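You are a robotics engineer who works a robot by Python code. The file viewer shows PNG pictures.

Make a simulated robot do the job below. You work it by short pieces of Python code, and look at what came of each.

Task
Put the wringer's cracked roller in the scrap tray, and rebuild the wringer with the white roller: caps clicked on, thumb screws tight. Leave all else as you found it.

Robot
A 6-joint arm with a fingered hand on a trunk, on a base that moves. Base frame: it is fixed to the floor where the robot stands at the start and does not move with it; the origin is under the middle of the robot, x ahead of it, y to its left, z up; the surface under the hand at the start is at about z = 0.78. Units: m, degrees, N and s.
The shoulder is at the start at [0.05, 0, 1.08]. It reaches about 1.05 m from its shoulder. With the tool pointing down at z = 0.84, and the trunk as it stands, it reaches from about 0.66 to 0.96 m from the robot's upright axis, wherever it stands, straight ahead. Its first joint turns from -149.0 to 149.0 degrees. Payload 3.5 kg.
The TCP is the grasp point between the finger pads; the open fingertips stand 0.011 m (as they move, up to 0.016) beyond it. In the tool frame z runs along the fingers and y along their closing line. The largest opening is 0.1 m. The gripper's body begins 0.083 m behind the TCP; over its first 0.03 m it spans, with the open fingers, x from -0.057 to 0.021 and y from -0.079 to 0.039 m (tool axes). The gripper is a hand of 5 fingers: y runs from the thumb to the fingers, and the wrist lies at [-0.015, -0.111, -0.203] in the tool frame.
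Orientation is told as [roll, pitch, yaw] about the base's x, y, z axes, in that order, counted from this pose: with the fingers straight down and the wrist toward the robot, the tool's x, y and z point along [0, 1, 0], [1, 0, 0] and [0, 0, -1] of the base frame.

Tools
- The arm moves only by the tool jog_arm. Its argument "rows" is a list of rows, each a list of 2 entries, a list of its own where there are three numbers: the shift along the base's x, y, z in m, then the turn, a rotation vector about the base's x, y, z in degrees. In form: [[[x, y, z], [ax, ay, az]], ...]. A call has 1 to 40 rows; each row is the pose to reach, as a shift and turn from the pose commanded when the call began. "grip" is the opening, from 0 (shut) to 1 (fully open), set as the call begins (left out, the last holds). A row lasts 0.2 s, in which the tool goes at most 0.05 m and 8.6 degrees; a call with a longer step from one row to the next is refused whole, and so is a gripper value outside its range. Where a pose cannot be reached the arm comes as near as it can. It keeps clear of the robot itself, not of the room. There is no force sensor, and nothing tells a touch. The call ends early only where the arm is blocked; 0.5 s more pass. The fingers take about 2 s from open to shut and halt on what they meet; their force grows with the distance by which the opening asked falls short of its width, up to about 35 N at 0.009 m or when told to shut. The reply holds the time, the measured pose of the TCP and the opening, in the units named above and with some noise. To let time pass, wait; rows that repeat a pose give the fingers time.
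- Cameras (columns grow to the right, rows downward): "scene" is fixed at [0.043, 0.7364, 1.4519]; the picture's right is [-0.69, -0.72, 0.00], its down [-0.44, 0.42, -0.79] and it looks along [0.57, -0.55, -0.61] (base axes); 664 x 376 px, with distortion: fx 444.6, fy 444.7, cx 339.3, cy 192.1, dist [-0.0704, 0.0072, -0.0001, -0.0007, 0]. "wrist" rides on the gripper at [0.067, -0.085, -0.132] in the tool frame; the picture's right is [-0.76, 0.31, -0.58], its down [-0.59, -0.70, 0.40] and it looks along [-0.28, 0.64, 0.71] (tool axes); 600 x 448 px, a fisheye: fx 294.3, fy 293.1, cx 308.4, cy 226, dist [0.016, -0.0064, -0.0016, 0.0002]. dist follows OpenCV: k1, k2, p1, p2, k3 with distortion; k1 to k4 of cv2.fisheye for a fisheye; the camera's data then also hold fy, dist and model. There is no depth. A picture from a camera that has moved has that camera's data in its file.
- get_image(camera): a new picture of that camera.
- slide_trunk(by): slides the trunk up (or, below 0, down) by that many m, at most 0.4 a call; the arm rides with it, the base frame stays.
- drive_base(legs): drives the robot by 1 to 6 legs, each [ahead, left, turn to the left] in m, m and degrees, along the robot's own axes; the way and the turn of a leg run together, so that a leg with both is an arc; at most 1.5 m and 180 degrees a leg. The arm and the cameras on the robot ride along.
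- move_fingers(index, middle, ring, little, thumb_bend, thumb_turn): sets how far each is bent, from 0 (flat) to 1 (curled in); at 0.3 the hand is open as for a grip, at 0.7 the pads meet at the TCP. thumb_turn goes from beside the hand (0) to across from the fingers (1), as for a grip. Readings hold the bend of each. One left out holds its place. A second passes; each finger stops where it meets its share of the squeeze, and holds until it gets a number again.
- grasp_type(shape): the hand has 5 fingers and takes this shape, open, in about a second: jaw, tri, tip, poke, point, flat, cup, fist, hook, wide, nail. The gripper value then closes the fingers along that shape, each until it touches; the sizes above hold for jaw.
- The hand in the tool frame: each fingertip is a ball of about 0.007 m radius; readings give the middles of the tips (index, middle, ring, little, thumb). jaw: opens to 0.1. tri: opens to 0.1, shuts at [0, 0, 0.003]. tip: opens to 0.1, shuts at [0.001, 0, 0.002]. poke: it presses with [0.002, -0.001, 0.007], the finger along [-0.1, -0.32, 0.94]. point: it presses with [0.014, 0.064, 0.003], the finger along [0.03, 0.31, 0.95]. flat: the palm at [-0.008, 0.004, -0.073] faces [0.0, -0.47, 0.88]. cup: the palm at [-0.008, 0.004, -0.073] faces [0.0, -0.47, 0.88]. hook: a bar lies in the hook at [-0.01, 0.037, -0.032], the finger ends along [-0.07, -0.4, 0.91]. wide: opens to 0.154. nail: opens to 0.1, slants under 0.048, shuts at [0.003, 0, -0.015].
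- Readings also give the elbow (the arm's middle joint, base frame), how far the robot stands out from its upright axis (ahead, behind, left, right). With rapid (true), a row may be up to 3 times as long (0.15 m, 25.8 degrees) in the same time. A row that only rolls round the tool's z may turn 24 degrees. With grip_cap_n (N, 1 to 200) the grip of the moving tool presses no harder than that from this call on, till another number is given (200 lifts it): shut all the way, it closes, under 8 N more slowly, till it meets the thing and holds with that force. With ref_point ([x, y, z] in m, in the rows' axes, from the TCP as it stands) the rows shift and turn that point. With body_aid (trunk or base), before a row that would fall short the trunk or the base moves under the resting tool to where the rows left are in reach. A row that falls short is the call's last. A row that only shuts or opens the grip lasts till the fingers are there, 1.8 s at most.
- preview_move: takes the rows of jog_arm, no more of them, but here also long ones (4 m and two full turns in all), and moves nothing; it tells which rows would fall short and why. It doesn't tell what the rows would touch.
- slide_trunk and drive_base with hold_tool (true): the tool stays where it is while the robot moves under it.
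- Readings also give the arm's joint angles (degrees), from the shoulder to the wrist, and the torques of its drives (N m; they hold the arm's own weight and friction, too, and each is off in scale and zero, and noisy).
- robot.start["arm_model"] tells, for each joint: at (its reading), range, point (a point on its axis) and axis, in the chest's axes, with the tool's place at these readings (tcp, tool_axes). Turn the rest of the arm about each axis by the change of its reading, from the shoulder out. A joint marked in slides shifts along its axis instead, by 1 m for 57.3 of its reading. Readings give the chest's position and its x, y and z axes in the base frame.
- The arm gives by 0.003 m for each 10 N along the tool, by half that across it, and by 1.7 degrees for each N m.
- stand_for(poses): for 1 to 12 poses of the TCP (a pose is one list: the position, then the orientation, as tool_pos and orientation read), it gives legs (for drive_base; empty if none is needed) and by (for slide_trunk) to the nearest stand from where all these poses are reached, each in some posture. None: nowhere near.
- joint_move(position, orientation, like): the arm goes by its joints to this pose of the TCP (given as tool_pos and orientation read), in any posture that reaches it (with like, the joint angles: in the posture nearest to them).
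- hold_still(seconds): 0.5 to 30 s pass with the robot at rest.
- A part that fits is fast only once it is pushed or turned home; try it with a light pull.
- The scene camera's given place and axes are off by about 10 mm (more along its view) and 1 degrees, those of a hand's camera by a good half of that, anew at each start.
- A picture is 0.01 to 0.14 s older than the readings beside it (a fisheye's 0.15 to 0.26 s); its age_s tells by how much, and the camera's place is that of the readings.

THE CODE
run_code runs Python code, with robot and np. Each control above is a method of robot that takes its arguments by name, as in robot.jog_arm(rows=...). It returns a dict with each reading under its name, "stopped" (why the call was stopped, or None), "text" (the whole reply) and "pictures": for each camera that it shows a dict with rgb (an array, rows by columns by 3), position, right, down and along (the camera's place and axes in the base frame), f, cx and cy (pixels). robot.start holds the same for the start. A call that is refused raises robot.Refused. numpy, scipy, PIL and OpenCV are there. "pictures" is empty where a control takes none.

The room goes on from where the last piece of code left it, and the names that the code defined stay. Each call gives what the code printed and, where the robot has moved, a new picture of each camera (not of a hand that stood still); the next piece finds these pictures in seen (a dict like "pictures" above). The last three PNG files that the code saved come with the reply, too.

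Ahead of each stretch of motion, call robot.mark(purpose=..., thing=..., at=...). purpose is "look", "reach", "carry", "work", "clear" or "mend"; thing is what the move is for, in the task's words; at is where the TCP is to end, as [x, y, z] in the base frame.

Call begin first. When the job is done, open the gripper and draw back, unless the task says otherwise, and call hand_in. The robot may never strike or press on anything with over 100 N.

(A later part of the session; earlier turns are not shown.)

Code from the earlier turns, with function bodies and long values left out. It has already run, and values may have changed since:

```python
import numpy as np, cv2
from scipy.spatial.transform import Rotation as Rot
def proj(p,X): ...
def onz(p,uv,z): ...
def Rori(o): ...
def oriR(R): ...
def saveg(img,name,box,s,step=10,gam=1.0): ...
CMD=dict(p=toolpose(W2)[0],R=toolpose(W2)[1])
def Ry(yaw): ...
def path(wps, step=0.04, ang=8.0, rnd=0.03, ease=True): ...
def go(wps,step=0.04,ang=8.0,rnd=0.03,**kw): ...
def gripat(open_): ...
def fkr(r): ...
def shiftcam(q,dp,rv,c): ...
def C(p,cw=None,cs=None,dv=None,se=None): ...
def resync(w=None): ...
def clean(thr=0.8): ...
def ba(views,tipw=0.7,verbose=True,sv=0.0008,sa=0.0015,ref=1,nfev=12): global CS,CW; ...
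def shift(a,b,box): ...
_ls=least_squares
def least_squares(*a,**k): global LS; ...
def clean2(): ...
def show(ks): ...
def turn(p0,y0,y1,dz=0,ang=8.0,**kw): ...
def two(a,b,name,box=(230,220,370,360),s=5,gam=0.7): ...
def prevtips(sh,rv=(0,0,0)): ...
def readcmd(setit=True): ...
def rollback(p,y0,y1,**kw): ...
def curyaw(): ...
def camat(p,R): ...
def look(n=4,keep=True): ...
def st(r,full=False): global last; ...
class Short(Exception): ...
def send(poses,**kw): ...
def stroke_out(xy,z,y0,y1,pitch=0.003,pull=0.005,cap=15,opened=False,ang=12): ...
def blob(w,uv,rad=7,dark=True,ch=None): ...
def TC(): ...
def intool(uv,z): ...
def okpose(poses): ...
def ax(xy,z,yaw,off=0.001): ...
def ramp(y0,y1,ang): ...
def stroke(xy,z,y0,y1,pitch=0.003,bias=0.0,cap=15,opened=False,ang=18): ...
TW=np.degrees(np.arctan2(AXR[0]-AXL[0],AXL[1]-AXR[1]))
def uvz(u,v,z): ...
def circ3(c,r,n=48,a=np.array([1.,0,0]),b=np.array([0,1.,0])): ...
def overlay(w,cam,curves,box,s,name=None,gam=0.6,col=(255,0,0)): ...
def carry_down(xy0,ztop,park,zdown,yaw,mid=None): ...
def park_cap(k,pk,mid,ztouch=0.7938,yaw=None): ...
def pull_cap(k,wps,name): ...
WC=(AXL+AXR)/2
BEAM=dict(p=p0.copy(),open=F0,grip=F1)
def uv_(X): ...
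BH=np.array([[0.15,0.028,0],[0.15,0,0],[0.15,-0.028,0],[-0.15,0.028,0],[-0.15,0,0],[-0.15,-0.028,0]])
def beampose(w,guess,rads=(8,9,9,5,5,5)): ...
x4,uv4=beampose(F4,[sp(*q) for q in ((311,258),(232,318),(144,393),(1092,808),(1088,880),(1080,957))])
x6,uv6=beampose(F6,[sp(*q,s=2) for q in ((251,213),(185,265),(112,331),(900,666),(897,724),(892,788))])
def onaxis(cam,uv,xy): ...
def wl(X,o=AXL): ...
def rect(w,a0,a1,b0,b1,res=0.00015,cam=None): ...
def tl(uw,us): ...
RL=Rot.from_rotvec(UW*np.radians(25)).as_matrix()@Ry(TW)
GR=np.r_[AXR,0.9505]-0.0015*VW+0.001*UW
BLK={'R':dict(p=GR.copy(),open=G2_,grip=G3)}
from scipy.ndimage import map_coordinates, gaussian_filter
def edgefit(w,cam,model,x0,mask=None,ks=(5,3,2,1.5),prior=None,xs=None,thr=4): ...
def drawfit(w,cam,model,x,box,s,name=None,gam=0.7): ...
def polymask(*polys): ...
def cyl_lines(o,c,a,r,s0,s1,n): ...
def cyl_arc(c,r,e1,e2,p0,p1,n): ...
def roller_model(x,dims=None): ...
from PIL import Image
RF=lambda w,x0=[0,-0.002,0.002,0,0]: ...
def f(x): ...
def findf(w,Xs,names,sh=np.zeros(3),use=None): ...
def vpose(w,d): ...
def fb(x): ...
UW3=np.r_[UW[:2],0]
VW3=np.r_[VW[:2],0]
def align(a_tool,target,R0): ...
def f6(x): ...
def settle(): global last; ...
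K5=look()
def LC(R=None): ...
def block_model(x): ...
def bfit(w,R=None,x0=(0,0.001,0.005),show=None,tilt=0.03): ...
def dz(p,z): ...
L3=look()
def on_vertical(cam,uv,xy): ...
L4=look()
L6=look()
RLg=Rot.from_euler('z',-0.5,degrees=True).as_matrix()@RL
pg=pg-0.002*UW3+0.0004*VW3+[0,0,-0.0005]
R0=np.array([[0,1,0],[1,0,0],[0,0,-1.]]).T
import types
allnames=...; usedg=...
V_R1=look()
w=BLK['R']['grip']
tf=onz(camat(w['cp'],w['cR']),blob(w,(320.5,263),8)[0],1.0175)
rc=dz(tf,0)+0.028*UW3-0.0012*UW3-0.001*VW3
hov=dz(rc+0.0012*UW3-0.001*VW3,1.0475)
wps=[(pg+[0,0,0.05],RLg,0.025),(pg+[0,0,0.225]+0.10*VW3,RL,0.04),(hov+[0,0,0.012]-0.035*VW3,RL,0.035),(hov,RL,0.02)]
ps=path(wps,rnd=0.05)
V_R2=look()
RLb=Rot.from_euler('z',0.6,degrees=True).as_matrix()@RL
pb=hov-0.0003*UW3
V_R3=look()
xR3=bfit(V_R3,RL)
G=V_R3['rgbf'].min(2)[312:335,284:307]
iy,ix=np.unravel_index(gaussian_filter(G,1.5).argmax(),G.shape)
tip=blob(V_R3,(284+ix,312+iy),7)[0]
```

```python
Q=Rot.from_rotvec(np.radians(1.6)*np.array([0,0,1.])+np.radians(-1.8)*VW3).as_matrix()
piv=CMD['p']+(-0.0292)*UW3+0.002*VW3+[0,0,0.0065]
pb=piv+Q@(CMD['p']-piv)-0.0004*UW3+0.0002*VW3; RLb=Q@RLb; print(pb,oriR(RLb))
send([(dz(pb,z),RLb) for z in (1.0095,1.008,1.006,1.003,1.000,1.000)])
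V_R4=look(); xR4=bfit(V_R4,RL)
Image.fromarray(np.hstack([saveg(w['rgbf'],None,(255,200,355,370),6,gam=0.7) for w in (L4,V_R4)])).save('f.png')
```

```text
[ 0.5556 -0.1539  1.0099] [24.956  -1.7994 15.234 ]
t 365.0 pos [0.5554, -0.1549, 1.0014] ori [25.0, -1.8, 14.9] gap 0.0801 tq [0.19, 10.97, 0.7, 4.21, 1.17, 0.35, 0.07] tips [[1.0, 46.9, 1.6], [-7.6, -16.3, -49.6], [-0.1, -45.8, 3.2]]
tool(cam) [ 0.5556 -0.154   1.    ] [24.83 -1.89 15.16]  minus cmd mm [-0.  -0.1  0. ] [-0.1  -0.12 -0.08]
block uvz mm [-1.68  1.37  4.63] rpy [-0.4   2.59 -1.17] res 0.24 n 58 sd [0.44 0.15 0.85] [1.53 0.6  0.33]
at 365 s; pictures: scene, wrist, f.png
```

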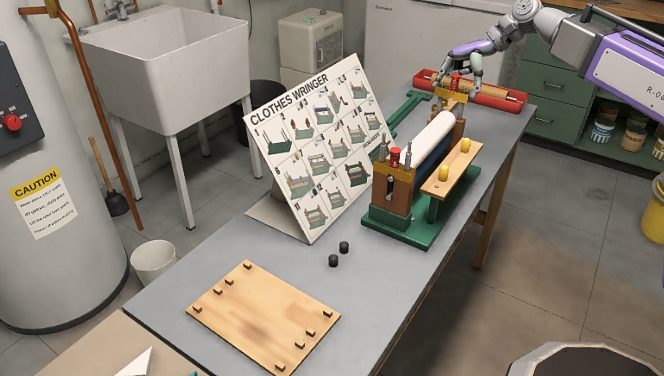

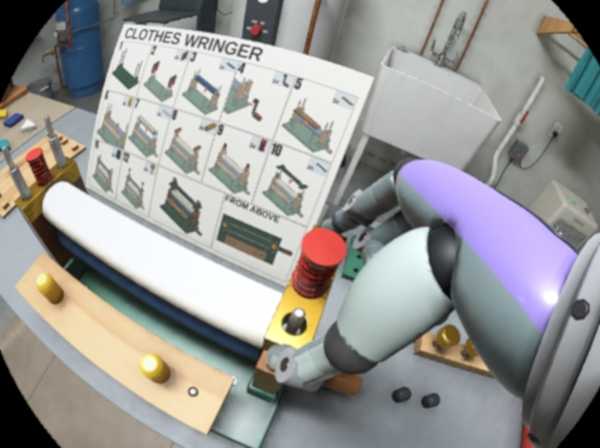

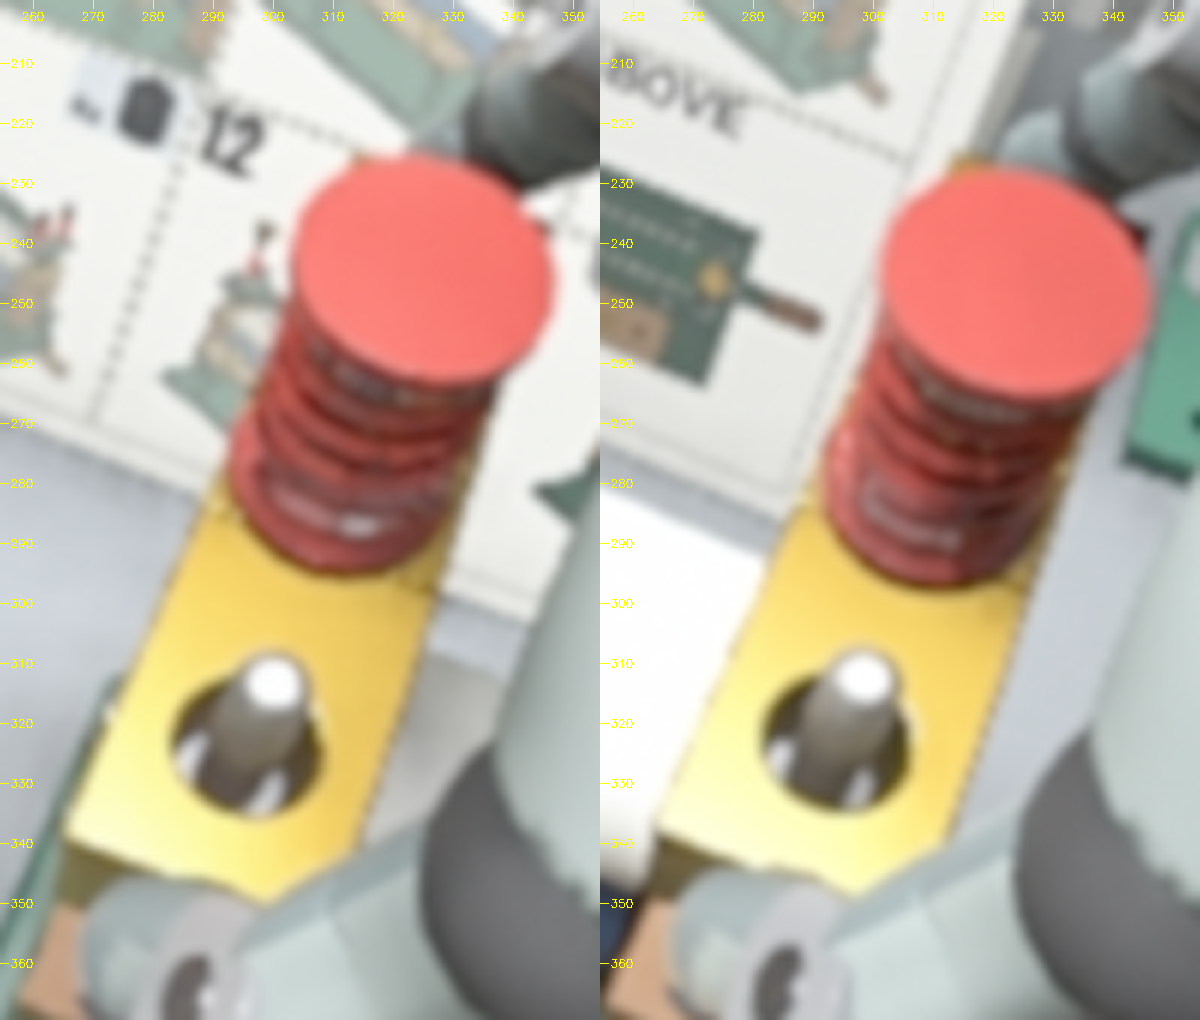

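```python
RLb=Rot.from_euler('z',-0.8,degrees=True).as_matrix()@RLb
pb=pb+0.0003*UW3-0.0002*VW3
send([(dz(pb,z),RLb) for z in (0.995,0.985,0.974,0.964,0.956,0.952,0.950,0.950)])
V_R5=look(); xR5=bfit(V_R5,RL)
Image.fromarray(np.hstack([saveg(w['rgbf'],None,(245,160,365,400),4,gam=0.7) for w in (BLK['R']['grip'],V_R5)])).save('f.png')
```

```text
t 366.7 pos [0.5558, -0.1534, 0.9514] ori [25.0, -1.7, 14.4] gap 0.08 tq [0.06, 11.77, 1.75, -0.55, 0.92, -0.19, 0.11] tips [[0.6, 46.6, 1.9], [-7.6, -16.3, -49.6], [-0.1, -45.8, 3.2]]
tool(cam) [ 0.5567 -0.1527  0.9511] [24.94 -1.8  14.48]  minus cmd mm [0.7 1.3 1.1] [-0.02 -0.    0.05]
block uvz mm [-1.48  1.02  4.06] rpy [-0.37  1.94 -0.18] res 0.14 n 52 sd [0.36 0.11 0.72] [1.46 0.54 0.23]
at 367 s; pictures: scene, wrist, f.png
```

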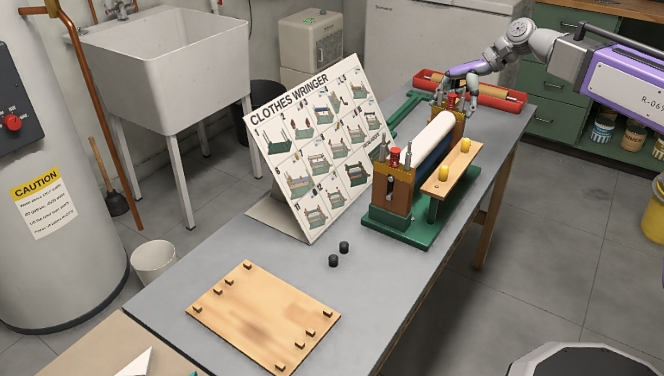

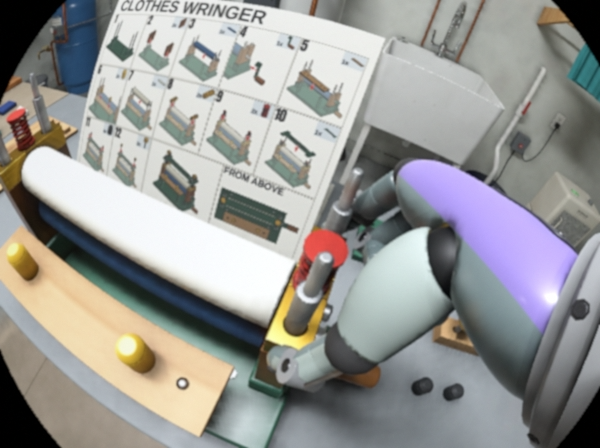

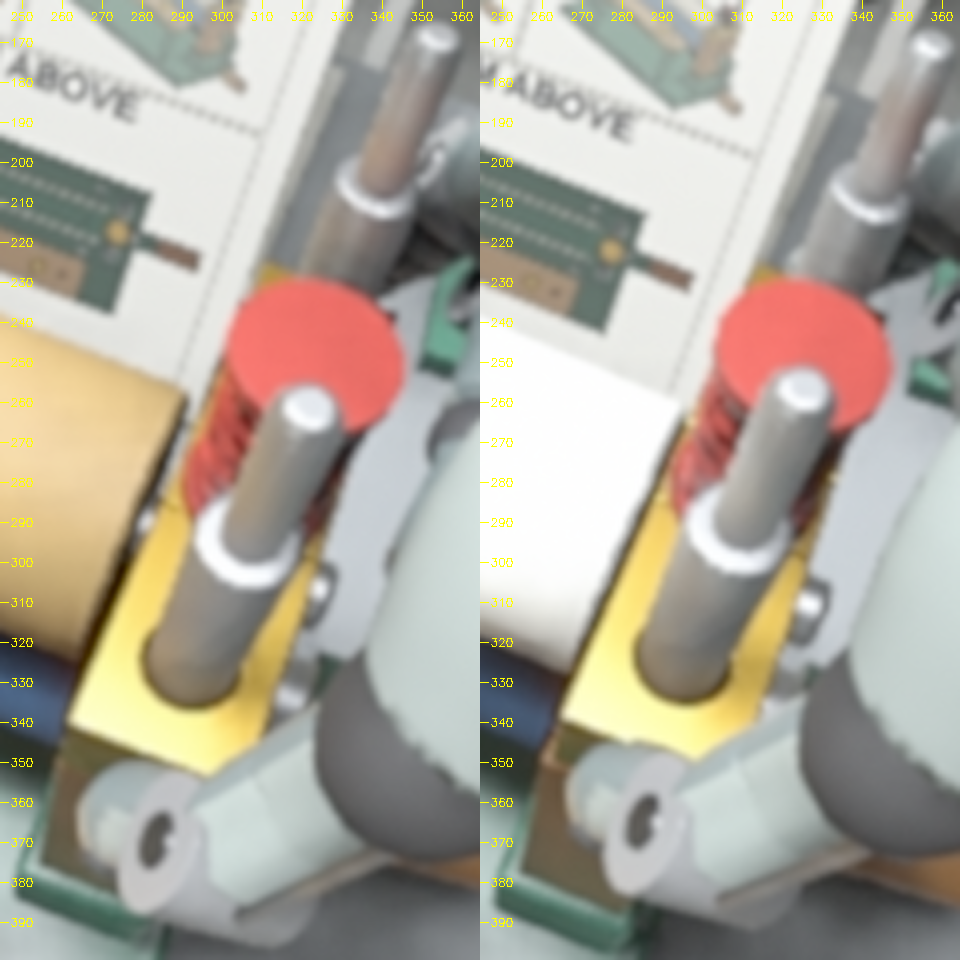

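```python
robot.mark(purpose='clear',thing='right bearing block',at=list(dz(pb,1.048)))
send([(dz(pb,0.9492),RLb)])
send([(dz(pb,0.9492),RLb)],grip=1.0)
V_R6=look(); xR6=bfit(V_R6,RL)
Image.fromarray(np.hstack([saveg(w['rgbf'],None,(245,160,365,400),4,gam=0.7) for w in (BLK['R']['open'],V_R6)])).save('f.png')
for n,v in BEAM.items():
    if isinstance(v,dict) and 'cp' in v: print(n,v['cp'],np.round(oriR(v['cR']),2),v['tp'],v['r']['finger_gap'],v.get('stand'),v['r']['chest position'])
    elif not isinstance(v,dict): print(n,v)
print(BH*1000); print(uv4,uv6)
go([(dz(pb,1.02),RL,0.03),(dz(pb,1.05),RL,0.03)],ang=2)
Image.fromarray(np.hstack([saveg(BEAM[n]['rgbf'],None,(20,60,500,448),1.3,gam=0.7,step=20) for n in ('grip','up','rel')])).save('g.png')
```

```text
t 367.0 pos [0.5559, -0.1535, 0.9513] ori [25.0, -1.6, 14.5] gap 0.08 tq [0.0, 10.95, 1.01, 0.14, 1.06, 0.03, 0.04] tips [[0.6, 46.6, 1.9], [-7.6, -16.3, -49.6], [-0.1, -45.8, 3.2]]
t 368.8 pos [0.5554, -0.1545, 0.9499] ori [24.9, -1.7, 14.5] gap 0.1001 tq [0.12, 10.81, 0.2, 1.6, 0.88, 0.32, 0.08] tips [[1.0, 54.6, -0.5], [-7.8, -10.8, -32.7], [0.5, -57.9, 3.3]]
tool(cam) [ 0.5566 -0.1539  0.95  ] [24.84 -1.92 14.45]  minus cmd mm [0.6 0.1 0.8] [-0.08 -0.14  0.01]
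block uvz mm [-0.94  0.72  6.86] rpy [ 0.52 -0.16 -0.45] res 0.1 n 50 sd [0.38 0.09 0.91] [1.57 1.4  0.2 ]
p [ 0.5228 -0.0071  1.0005]
open [ 0.5228 -0.0071  1.0005] [ 0.    0.   13.03] [ 0.5245 -0.008   0.9991] 0.066 1 [-0.1089, -0.1823, 1.2098]
grip [ 0.5228 -0.0071  1.0005] [ 0.    0.   13.03] [ 0.5247 -0.0075  0.9994] 0.0263 1 [-0.1087, -0.1821, 1.2098]
up [ 0.5228 -0.0071  1.0215] [ 0.    0.   13.03] [ 0.5237 -0.0072  1.0207] 0.0252 1 [-0.1084, -0.1822, 1.2097]
rel [ 0.817  -0.3065  0.7912] [ 0.    0.   13.03] [ 0.8168 -0.3063  0.7928] 0.0552 1 [-0.1088, -0.1843, 1.1023]
park [ 0.817  -0.3065  0.7912]
[[ 150.   28.    0.]
 [ 150.    0.    0.]
 [ 150.  -28.    0.]
 [-150.   28.    0.]
 [-150.    0.    0.]
 [-150.  -28.    0.]]
[[129.2394 107.4065]
 [ 96.3569 132.1994]
 [ 59.8458 163.6822]
 [454.6597 336.777 ]
 [452.8645 366.5734]
 [449.8009 398.4263]] [[125.0302 106.2262]
 [ 92.1373 132.3191]
 [ 55.5779 165.4193]
 [449.6876 332.8528]
 [448.1601 362.127 ]
 [445.4824 393.4162]]
t 370.3 pos [0.5567, -0.1535, 1.0513] ori [25.0, -0.1, 12.8] gap 0.1001 tq [0.01, 11.1, 0.6, 7.97, 0.84, 0.36, 0.2] tips [[1.0, 54.6, -0.5], [-8.7, -10.8, -31.6], [0.5, -57.9, 3.3]]
at 370 s; pictures: scene, wrist, f.png, g.png
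```

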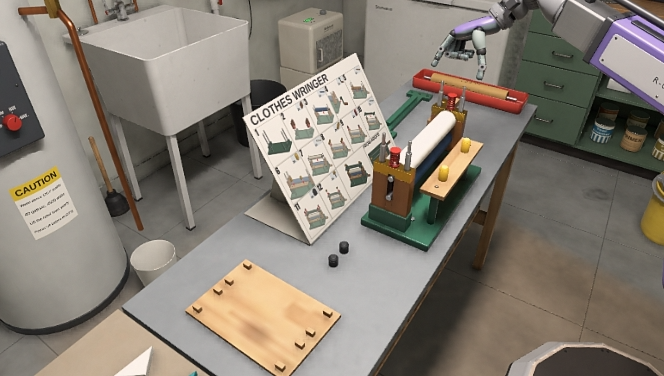

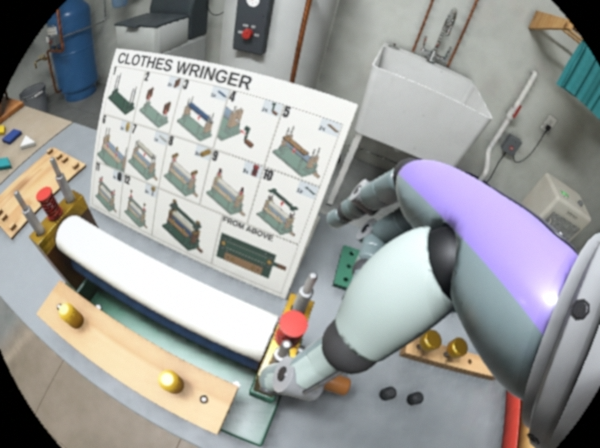

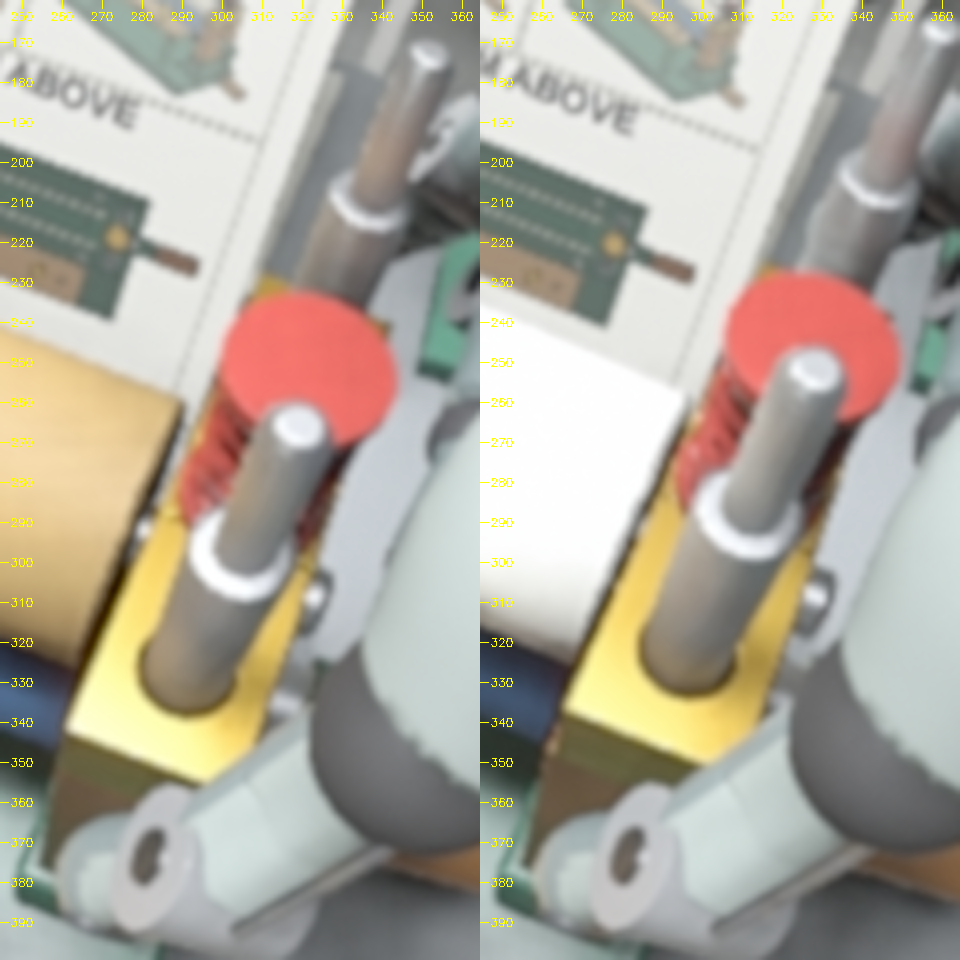

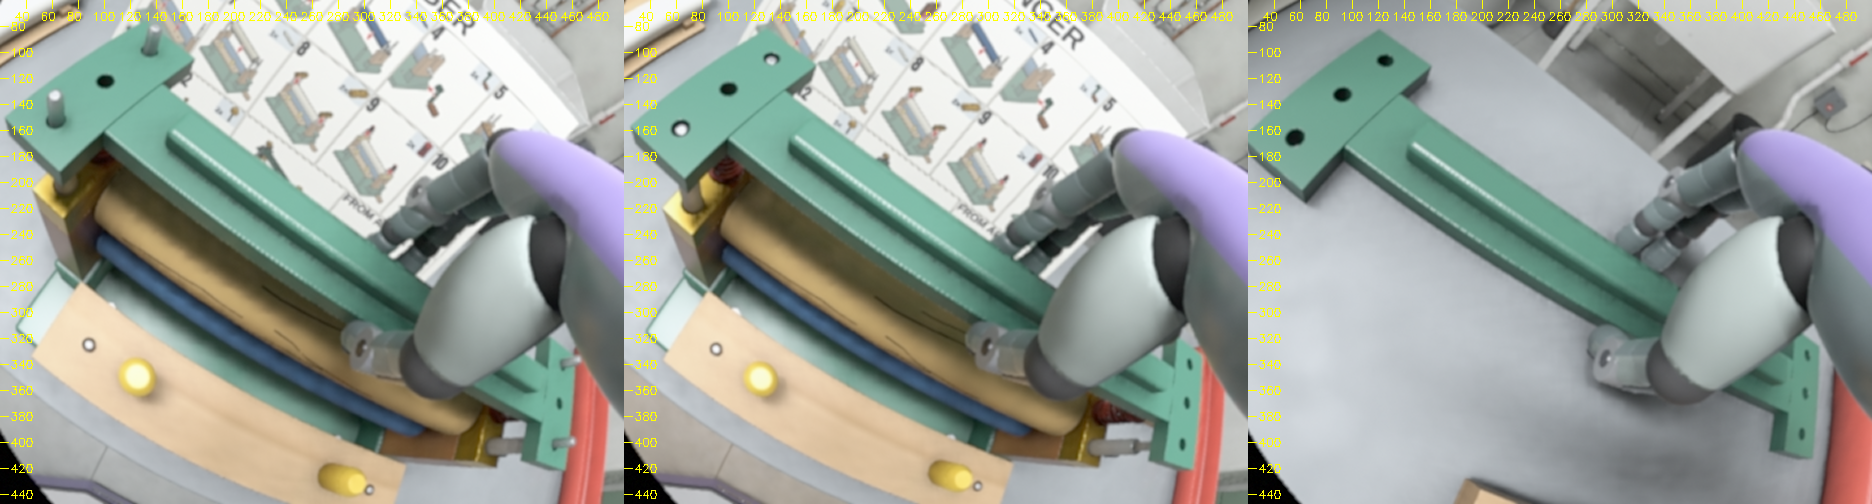

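```python
xb,_=beampose(BEAM['rel'],uv6)
w=BEAM['rel']; bc=w['cp']+w['cR']@xb[:3]; YB=TW-np.degrees(xb[5]); print(bc,YB)
pg=dz(bc,0.7912)-0.001*UW3-0.0005*VW3
robot.mark(purpose='reach',thing='beam',at=list(pg))
st(robot.grasp_type(shape='tri'))
wps=[(uvz(0.56,-0.38,1.045),Rori([15,0,TW]),0.04),(pg+[0,0,0.13],YB,0.045),(pg+[0,0,0.05],YB,0.035),(pg,YB,0.02)]
ps=path(wps,ang=6,rnd=0.06); print([uv_(p).tolist() for p,R in ps]); ok=okpose(ps); print(ok)
if ok[0]:
    send(ps+[ps[-1]],grip=0.58)
    V_B0=look()
    def bguess(x): return proj(TC(),x[:3]+BH@Rot.from_rotvec(x[3:]).as_matrix().T)
    xB0,uvB0=beampose(V_B0,bguess(np.array([0,0,-0.002,0,0,0])))
```

```text
beam in tool mm [ 0.4 -0.5 -1.3] deg [ 0.04 -0.18 -2.72] res [ 0.   0.  -0.1  0.   0.  -0.   0.   0.  -0.   0.  -0.  -0.1]
[ 0.8164 -0.3062  0.7925] 15.750759582719624
t 371.2 pos [0.5571, -0.1531, 1.052] ori [25.1, -0.1, 13.0] gap 0.0984 tq [-0.44, 11.72, 1.08, 8.23, 0.82, 0.44, 0.19] tips [[8.9, 55.0, -0.4], [-8.3, 54.0, 3.6], [0.5, -57.9, 3.3]]
[[0.5138, -0.2975, 1.0491], [0.533, -0.3318, 1.0474], [0.5534, -0.3636, 1.0427], [0.5788, -0.3912, 1.0294], [0.6089, -0.4136, 1.0073], [0.6397, -0.4347, 0.9835], [0.6705, -0.4557, 0.9598], [0.7009, -0.4766, 0.9359], [0.7179, -0.4883, 0.9067], [0.7205, -0.4901, 0.874], [0.7205, -0.4901, 0.8403], [0.7205, -0.4901, 0.8207], [0.7205, -0.4901, 0.801], [0.7205, -0.4901, 0.7912]]
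(True, 'every row is in reach')
t 374.4 pos [0.8152, -0.3061, 0.7925] ori [0.0, -0.1, 15.8] gap 0.0591 tq [0.05, 15.5, 0.77, -6.09, 0.4, 0.38, 0.13] tips [[8.8, 35.5, 4.1], [-8.7, 35.9, 4.7], [0.6, -37.2, 3.0]]
tool(cam) [ 0.8152 -0.306   0.7922] [-0.09 -0.   15.8 ]  minus cmd mm [-0.4  0.9  1. ] [-0.09 -0.03  0.05]
beam in tool mm [-4.  -0.9 -2.5] deg [ 4.45  1.08 -1.23] res [ 0.7  0.8  0.4 -0.1 -1.2 -0.4  1.5 -0.1 -1.6  0.6  0.1 -0.9]
at 374 s; pictures: scene, wrist
```

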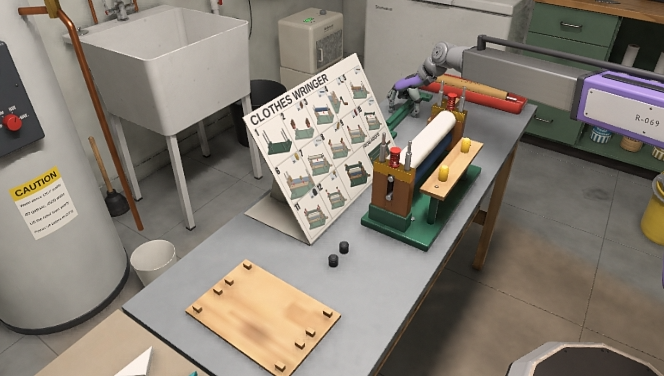

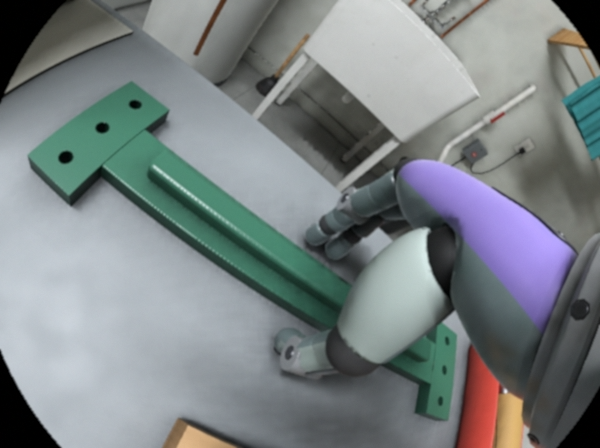

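```python
def bp(w,x0,k=6,rads=(8,9,9,5,5,5)):
    g=bguess(np.array(x0,float)); G=gaussian_filter(w['rgbf'].mean(2),1.3); out=[]
    for q in g:
        u0,v0=int(round(q[0])),int(round(q[1])); sub=G[v0-k:v0+k+1,u0-k:u0+k+1]; iy,ix=np.unravel_index(sub.argmin(),sub.shape); out.append((u0-k+ix,v0-k+iy))
    return beampose(w,out,rads)
xB0,uvB0=bp(V_B0,[0,0,-0.002,0,0,0]); print(uvB0)
```

```text
beam in tool mm [0.7 0.4 1.9] deg [-0.05 -0.06  0.09] res [ 0.   0.  -0.   0.  -0.  -0.   0.1  0.1 -0.   0.  -0.  -0.1]
[[134.6869 104.0782]
 [101.8478 127.3492]
 [ 65.2499 156.8802]
 [446.6434 340.4504]
 [443.9415 369.578 ]
 [439.9573 400.7238]]
at 374 s; pictures: none, as the robot has not moved
```

```python
import time
time.sleep(0.4)
r=robot.get_image(camera='wrist'); print(r.get('clock'), r['text'][:200])
V_B1=look(); xB1,_=bp(V_B1,xB0)
```

```text
None taken
tool(cam) [ 0.8152 -0.306   0.7922] [-0.09 -0.   15.8 ]  minus cmd mm [-0.4  0.9  1. ] [-0.09 -0.03  0.05]
beam in tool mm [0.7 0.4 1.9] deg [-0.06 -0.07  0.09] res [ 0.   0.  -0.   0.  -0.  -0.   0.1  0.1 -0.   0.  -0.  -0.1]
at 374 s; pictures: none, as the robot has not moved
```

```python
pg=pg+CMD['R']@np.array([0.0003,0.0008,0.0025])
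send([(pg,CMD['R'])]*2,grip=0.0,grip_cap_n=16)
send([(pg,CMD['R'])],grip=0.0)
V_B2=look(); xB2,_=bp(V_B2,[0,-0.001,-0.001,0,0,0])
for n in ('open','grip','up'):
    w=BEAM[n]; print(n)
    try:
        if n=='up': x,_=beampose(w,[(133,105.5),(100,128.5),(63.5,159),(455,340),(452,369),(448.5,401.5)],(8,9,9,5,5,5))
        else:
            uvh=np.array([blob(w,q,r_)[0] for q,r_ in (((101,122.5),9),((449.5,370),5))]); print(uvh)
    except Exception as e: print(e)
```

```text
t 375.3 pos [0.8164, -0.3077, 0.792] ori [0.0, 0.4, 15.8] gap 0.046 tq [-0.15, 12.56, 0.98, -1.41, 0.26, 0.33, 0.19] tips [[8.1, 27.1, 4.1], [-9.2, 26.7, 3.2], [-0.4, -35.2, 3.7]]
t 376.1 pos [0.8161, -0.3073, 0.7924] ori [0.0, 0.4, 15.8] gap 0.0375 tq [-0.99, 11.91, 0.35, -1.91, 0.33, 0.34, 0.15] tips [[8.6, 24.0, 4.3], [-8.8, 24.9, 4.5], [-0.6, -31.3, 3.4]]
tool(cam) [ 0.8169 -0.3059  0.7924] [-0.18  0.21 15.83]  minus cmd mm [0.7 0.5 3.7] [-0.23  0.15  0.08]
beam in tool mm [ 0.5 -0.7 -0.5] deg [-0.4  -0.06  0.06] res [ 0.   0.   0.   0.  -0.1 -0.   0.1  0.1 -0.  -0.  -0.  -0.1]
open
[[100.4128 121.9316]
 [449.7191 369.9242]]
grip
[[100.5216 122.1501]
 [449.7791 370.0237]]
up
beam in tool mm [ 0.9 -0.9 -2. ] deg [ 0.43 -1.92  0.09] res [ 0.2 -0.7  0.   1.4 -0.2 -0.7  0.   0.  -0.  -0.   0.  -0.1]
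at 376 s; pictures: scene, wrist
```

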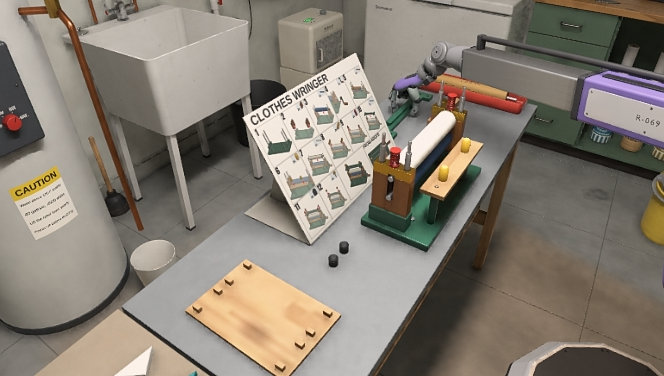

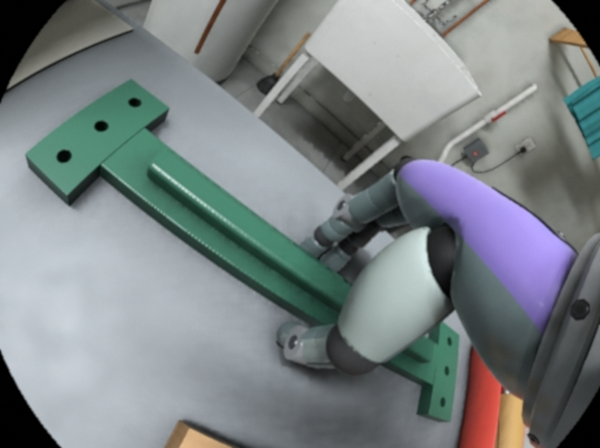

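```python
pg=pg+[0,0,0.0028]
send([(pg,CMD['R'])]*2,grip=0.0)
send([(pg,CMD['R'])],grip=0.0)
V_B3=look(); xB3,_=bp(V_B3,xB2)
```

```text
t 377.0 pos [0.8168, -0.3073, 0.7921] ori [0.0, 0.1, 15.8] gap 0.0331 tq [0.22, 15.01, 0.87, -4.75, 0.56, 0.51, 0.16] tips [[8.9, 21.8, 3.5], [-7.4, 22.5, 3.0], [-0.1, -24.6, 2.7]]
t 377.8 pos [0.817, -0.3067, 0.7927] ori [0.0, 0.0, 15.9] gap 0.0293 tq [0.64, 14.4, 0.83, -4.44, 0.37, 0.15, 0.09] tips [[8.0, 22.0, 4.0], [-9.1, 22.1, 3.9], [-0.1, -24.6, 2.7]]
tool(cam) [ 0.8169 -0.3065  0.7911] [-0.2  -0.04 15.77]  minus cmd mm [ 0.7 -0.1 -0.4] [-0.18 -0.09  0.02]
beam in tool mm [ 0.3 -1.4 -0.5] deg [-0.1  -0.08  0.11] res [ 0.1  0.1 -0.  -0.  -0.1 -0.   0.1  0.2 -0.  -0.  -0.1 -0.1]
at 378 s; pictures: scene, wrist
```

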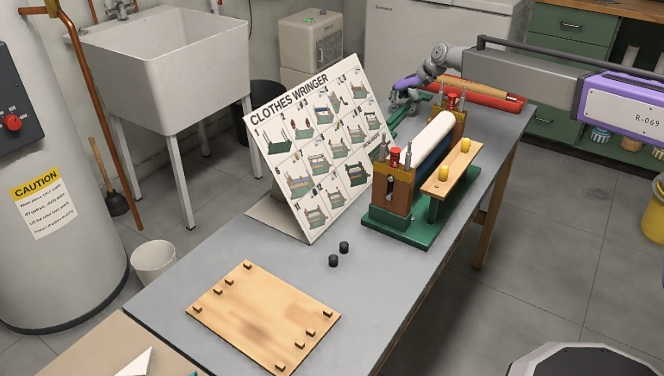

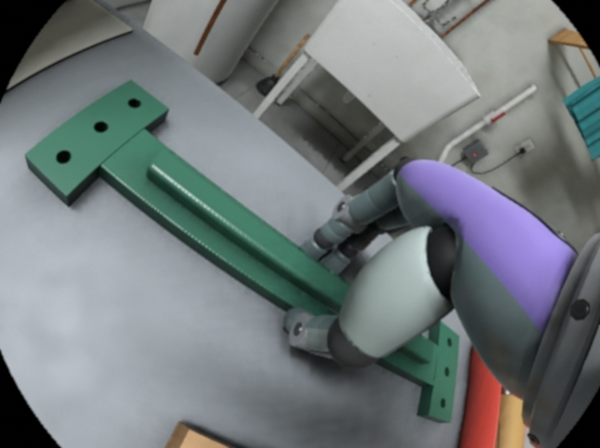

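```python
robot.mark(purpose='carry',thing='beam',at=list(BEAM['p']))
hov=np.r_[WC,1.043]-0.0005*UW3-0.0005*VW3
wps=[(pg+[0,0,0.05],YB,0.025),(uvz(0.66,-0.49,0.97),YB,0.04),(uvz(0.56,-0.47,1.068),TW,0.04),(hov+[0,0,0.025]-0.04*VW3,TW,0.04),(hov,TW,0.02)]
ps=path(wps,rnd=0.05); print([uv_(p).tolist() for p,R in ps]); print(okpose(ps))
send(ps+[ps[-1]]*2)
V_B4=look(); xB4,uvB4=bp(V_B4,xB3,k=8)
Image.fromarray(saveg(V_B4['rgbf'],None,(20,60,500,448),3,gam=0.7)).save('f.png')
```

```text
[[0.7213, -0.4897, 0.8034], [0.721, -0.4897, 0.8272], [0.7145, -0.4898, 0.8553], [0.6983, -0.4898, 0.8898], [0.6819, -0.4899, 0.9242], [0.6635, -0.489, 0.9572], [0.6411, -0.486, 0.9871], [0.615, -0.481, 1.0141], [0.5883, -0.4752, 1.0402], [0.5673, -0.4603, 1.0588], [0.5539, -0.4332, 1.0674], [0.5466, -0.3964, 1.068], [0.5398, -0.3589, 1.068], [0.533, -0.3214, 1.068], [0.5262, -0.2838, 1.068], [0.5194, -0.2463, 1.068], [0.5126, -0.2088, 1.068], [0.5067, -0.1719, 1.0654], [0.5058, -0.1545, 1.0581], [0.5059, -0.1384, 1.0481], [0.506, -0.1303, 1.043]]
(True, 'every row is in reach')
t 382.6 pos [0.5222, -0.0072, 1.0438] ori [0.2, -0.1, 13.2] gap 0.029 tq [0.3, 12.05, 1.41, 12.84, 0.28, 1.35, 0.28] tips [[8.0, 22.0, 4.0], [-9.0, 22.8, 3.0], [-0.1, -23.7, 3.5]]
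tool(cam) [ 0.5236 -0.0068  1.0437] [ 0.09 -0.21 13.21]  minus cmd mm [1.2 0.9 0.7] [ 0.13 -0.18  0.17]
beam in tool mm [ 0.3 -1.   0.5] deg [ 0.34 -0.76  0.02] res [ 0.1  0.   0.   0.1 -0.1 -0.   0.1  0.1 -0.  -0.1 -0.  -0. ]
at 383 s; pictures: scene, wrist, f.png
```

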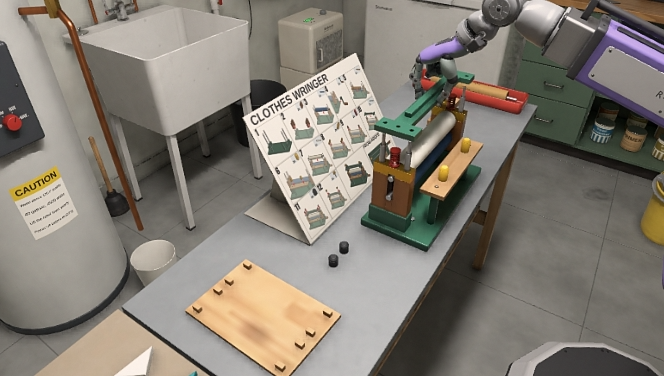

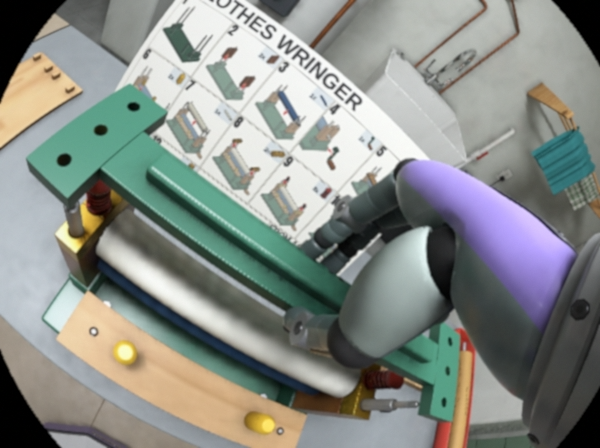

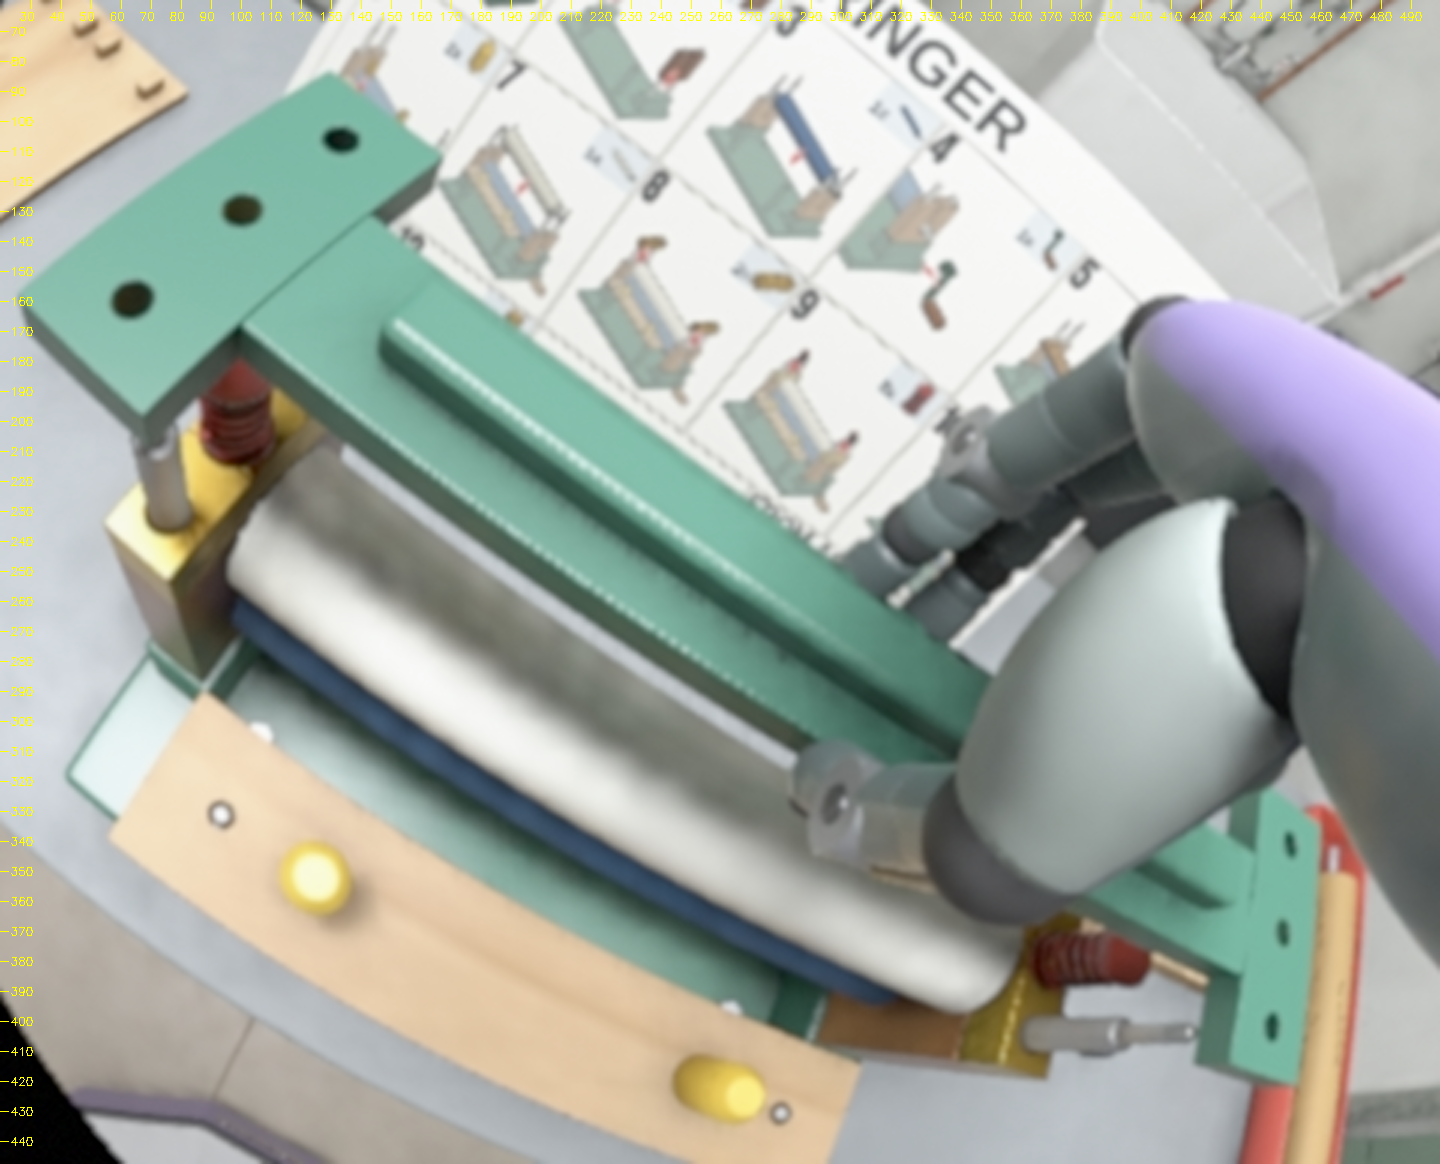

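```python
F1v=BEAM['grip']
rows=[]
for w,bs in ((F1v,[(45,115,95,165),(115,68,165,118),(435,375,485,425),(435,312,485,362)]),(K5,[(45,158,95,208),(105,105,155,155),(390,378,440,428),(395,320,445,370)]),(V_B4,[(45,185,95,235),(70,305,120,355),(378,378,428,428),(245,398,295,448)])):
    rows.append(np.hstack([saveg(w['rgbf'],None,b,8,gam=1.0) for b in bs]))
Image.fromarray(np.vstack(rows)).save('f.png')
```

```text
at 383 s; pictures: f.png
```

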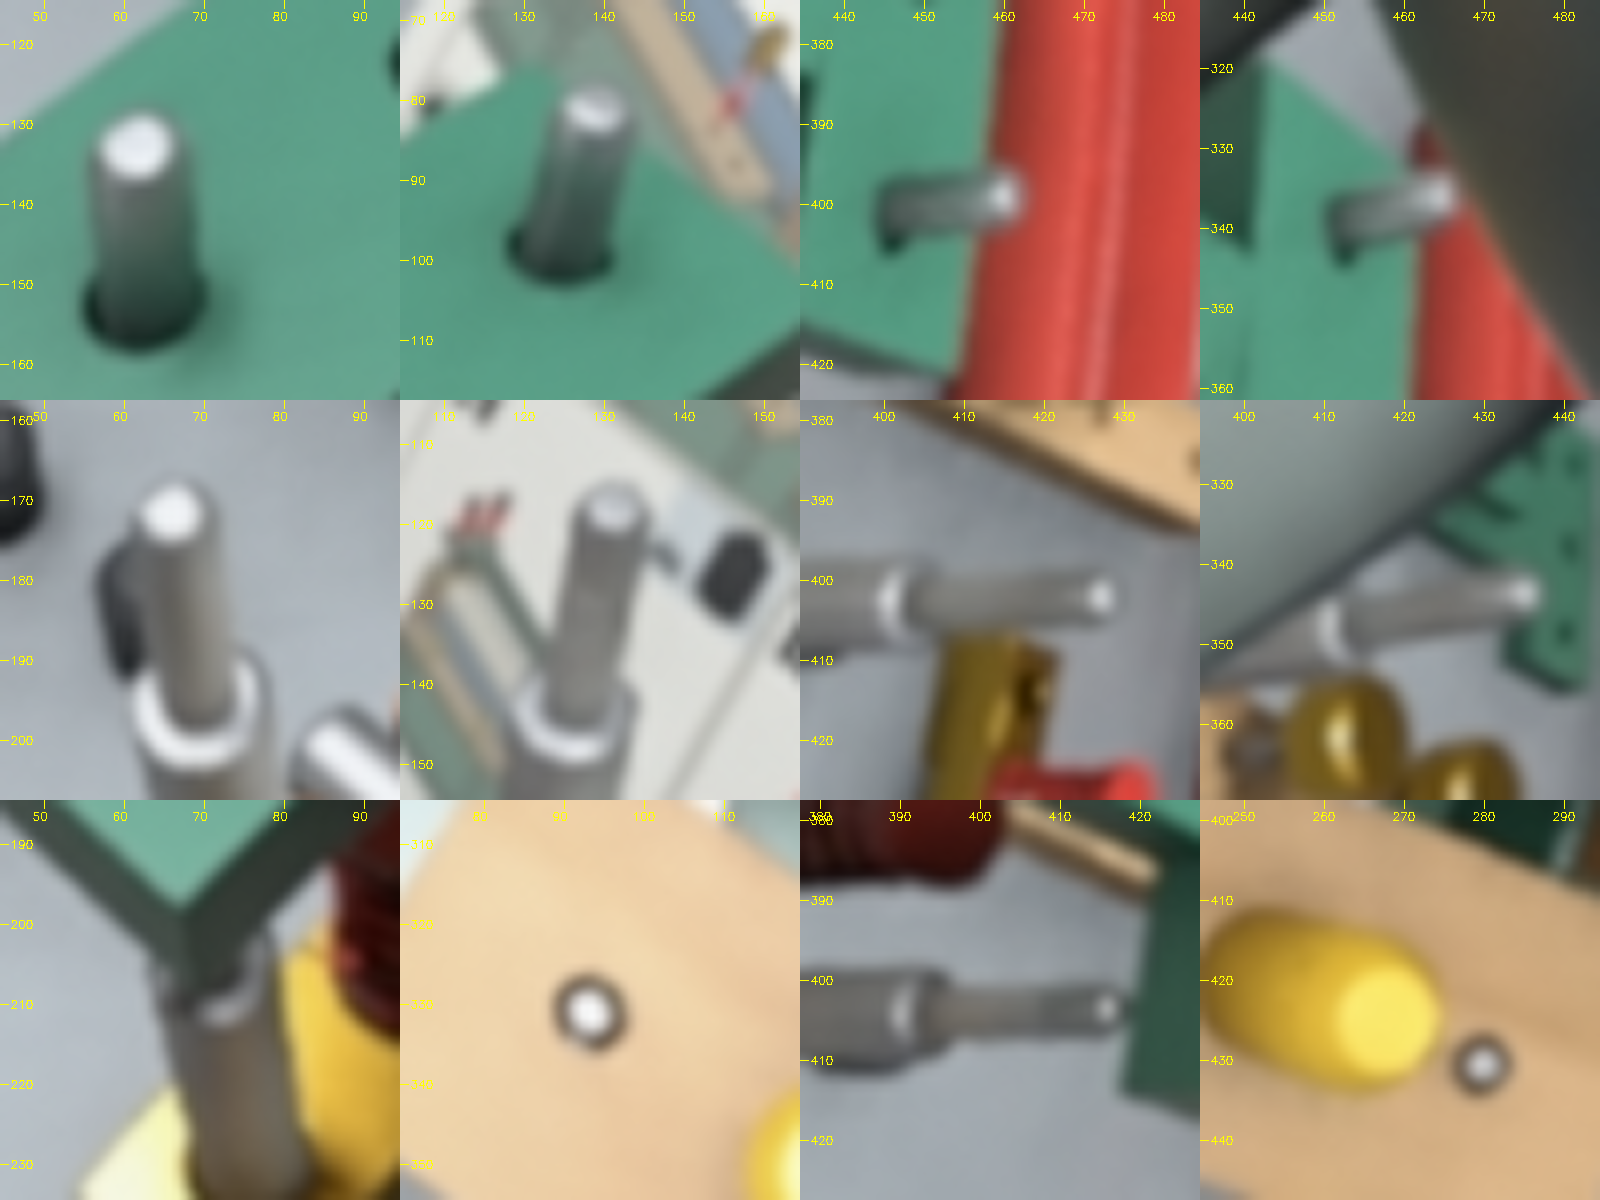

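```python
def bright(w,q,r_=3): return blob(w,q,r_)[0]
# wringer frame = tool-like axes (x left, y ahead, z down), origin at tip level
TIPM={'LB':[.15,.028,0],'LF':[.15,-.028,0],'RB':[-.15,.028,0],'RF':[-.15,-.028,0]}
OB={'F1':{'LF':bright(F1v,(61.6,132.7),6),'LB':(138.9,81.2),'RF':bright(F1v,(459.8,398.9)),'RB':(464.5,336.0)},
    'K5':{'LF':(66.0,171.4),'LB':(131.2,118.3),'RF':bright(K5,(427,402)),'RB':(435.2,343.6)},
    'B4':{'RF':bright(V_B4,(415.8,403.6))},
    'K1':{}}
VW_={'F1':F1v,'K5':K5,'B4':V_B4}
for k,g in (('F1',{'bsL':(88.5,325.5),'bsR':(304,437),'ykL':(126,349),'ykR':(294,432)}),('K5',{'bsL':(92,329),'bsR':(286,431.5),'ykL':(125,351),'ykR':(275,426)}),('B4',{'bsL':(93.2,331),'bsR':(279.6,430.6),'ykL':(125,351),'ykR':(267.7,424.8)})):
    for n,q in g.items(): OB[k][n]=bright(VW_[k],q,3 if n[0]=='b' else (10 if n=='ykL' else 8))
print({k:{n:np.round(q,1).tolist() for n,q in v.items()} for k,v in OB.items()})
fn=['bsL','bsR','ykL','ykR']; vk=list(VW_)
F0_=np.array([[.10,-.078,.1175],[-.10,-.078,.1175],[.068,-.078,.0875],[-.068,-.078,.0875]])
def inhand(d,P): return d[:3]+np.atleast_2d(P)@Rot.from_rotvec(d[3:]).as_matrix().T
def fw(x):
    Fp=x[:12].reshape(4,3); r=[]
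    for i,k in enumerate(vk):
        d=x[12+6*i:18+6*i]
        for n,q in OB[k].items():
            P=TIPM[n] if n in TIPM else Fp[fn.index(n)]
            r+=list((proj(TC(),inhand(d,P))[0]-np.array(q))/0.2)
        r+=list(d[3:5]/np.radians(0.3))
    r+=[(Fp[0,2]-Fp[1,2])/0.0003,(Fp[2,2]-Fp[3,2])/0.0003,(Fp[0,1]-Fp[1,1])/0.001,(Fp[0,0]+Fp[1,0])/0.001,(Fp[2,0]+Fp[3,0])/0.001]
    return np.array(r)
x0=np.r_[F0_.ravel(),np.concatenate([[0,0,VW_[k]['cp'][2]-1.0175,0,0,0] for k in vk])]
sw=_ls(fw,x0,x_scale=0.001,loss='soft_l1'); cov=np.sqrt(np.diag(np.linalg.inv(sw.jac.T@sw.jac)))
FM=dict(zip(fn,sw.x[:12].reshape(4,3))); print(np.round(sw.x[:12].reshape(4,3)*1000,1)); print(np.round(sw.fun*0.2,1))
for i,k in enumerate(vk):
    d=sw.x[12+6*i:18+6*i]; print(k,np.round(d[:3]*1000,2),np.round(np.degrees(d[3:]),2),'sd',np.round(cov[12+6*i:15+6*i]*1000,2),'tip z',round(VW_[k]['cp'][2]-d[2],4))
dB4=sw.x[24:30]
print('tips',np.round(inhand(dB4,np.array(list(TIPM.values())))*1000,2)); print('holes',np.round(inhand(xB4,np.array(list(TIPM.values())))*1000,2))
```

```text
{'F1': {'LF': [61.6, 132.9], 'LB': [138.9, 81.2], 'RF': [459.9, 399.1], 'RB': [464.5, 336.0], 'bsL': [87.9, 324.7], 'bsR': [304.0, 436.5], 'ykL': [125.2, 348.8], 'ykR': [294.0, 431.7]}, 'K5': {'LF': [66.0, 171.4], 'LB': [131.2, 118.3], 'RF': [427.1, 402.1], 'RB': [435.2, 343.6], 'bsL': [92.2, 329.3], 'bsR': [286.4, 431.1], 'ykL': [125.2, 350.9], 'ykR': [274.7, 426.1]}, 'B4': {'RF': [416.0, 403.4], 'bsL': [93.3, 331.0], 'bsR': [280.0, 430.7], 'ykL': [124.6, 351.7], 'ykR': [267.7, 425.0]}, 'K1': {}}
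[[ 99.7 -78.3 116.3]
 [-99.6 -78.2 116.3]
 [ 67.4 -78.2  85.6]
 [-67.3 -78.2  85.6]]
[-0.  -0.1 -0.   0.  -0.1 -0.1  0.1  0.2  0.1  0.   0.  -0.1 -0.1  0.   0.  -0.   0.  -0.1  0.   0.1 -0.  -0.1  0.1 -0.1 -0.   0.   0.  -0.1 -0.1  0.2  0.
  0.  -0.  -0.  -0.1  0.  -0.1  0.  -0.1  0.   0.1 -0.1  0.  -0.   0.   0.1  0.1 -0.1 -0.  -0.  -0.   0.   0. ]
F1 [  1.45  -0.   -16.74] [ 0.07 -0.15  0.04] sd [0.22 0.12 0.13] tip z 1.0172
K5 [ 0.36 -0.2  14.29] [-0.15  0.06  0.02] sd [0.24 0.11 0.17] tip z 1.0157
B4 [ 0.58 -0.46 26.52] [ 0.12 -0.22  0.24] sd [0.45 0.28 0.38] tip z 1.0165
tips [[ 150.46   28.17   27.15]
 [ 150.7   -27.82   27.03]
 [-149.53   26.91   26.  ]
 [-149.3   -29.09   25.88]]
holes [[ 150.27   27.08    2.71]
 [ 150.29  -28.92    2.39]
 [-149.7    26.99   -1.29]
 [-149.68  -29.01   -1.61]]
at 383 s; pictures: none, as the robot has not moved
```

```python
def mate(w,dr,xb,h):
    # tool pose that puts the held part's frame at the rods' frame raised by h
    Rw=w['cR']@Rot.from_rotvec(dr[3:]).as_matrix(); pw=w['cp']+w['cR']@dr[:3]-Rw[:,2]*h
    R=Rw@Rot.from_rotvec(xb[3:]).as_matrix().T
    return pw-R@xb[:3],R
ps=[mate(V_B4,dB4,xB4,h) for h in (0.023,0.018,0.014,0.011,0.008,0.004,0.001,0.001)]
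print(ps[-1][0],oriR(ps[-1][1]))
send(ps)
V_B5=look(); 
Image.fromarray(np.hstack([saveg(V_B5['rgbf'],None,b,5,gam=0.8) for b in ((20,70,180,230),(380,288,480,448))])).save('f.png')
```

```text
[ 0.5229 -0.0073  1.018 ] [ 0.5445 -0.2193 12.8103]
t 384.5 pos [0.5227, -0.0072, 1.0182] ori [0.8, -0.2, 12.6] gap 0.0289 tq [0.94, 13.0, 0.02, 11.01, 0.33, 1.27, 0.23] tips [[8.0, 22.0, 4.0], [-9.0, 22.8, 3.0], [-0.1, -23.7, 3.5]]
tool(cam) [ 0.5231 -0.0066  1.0178] [ 0.73 -0.1  12.7 ]  minus cmd mm [ 0.3  0.6 -0.2] [ 0.15  0.15 -0.11]
at 384 s; pictures: scene, wrist, f.png
```

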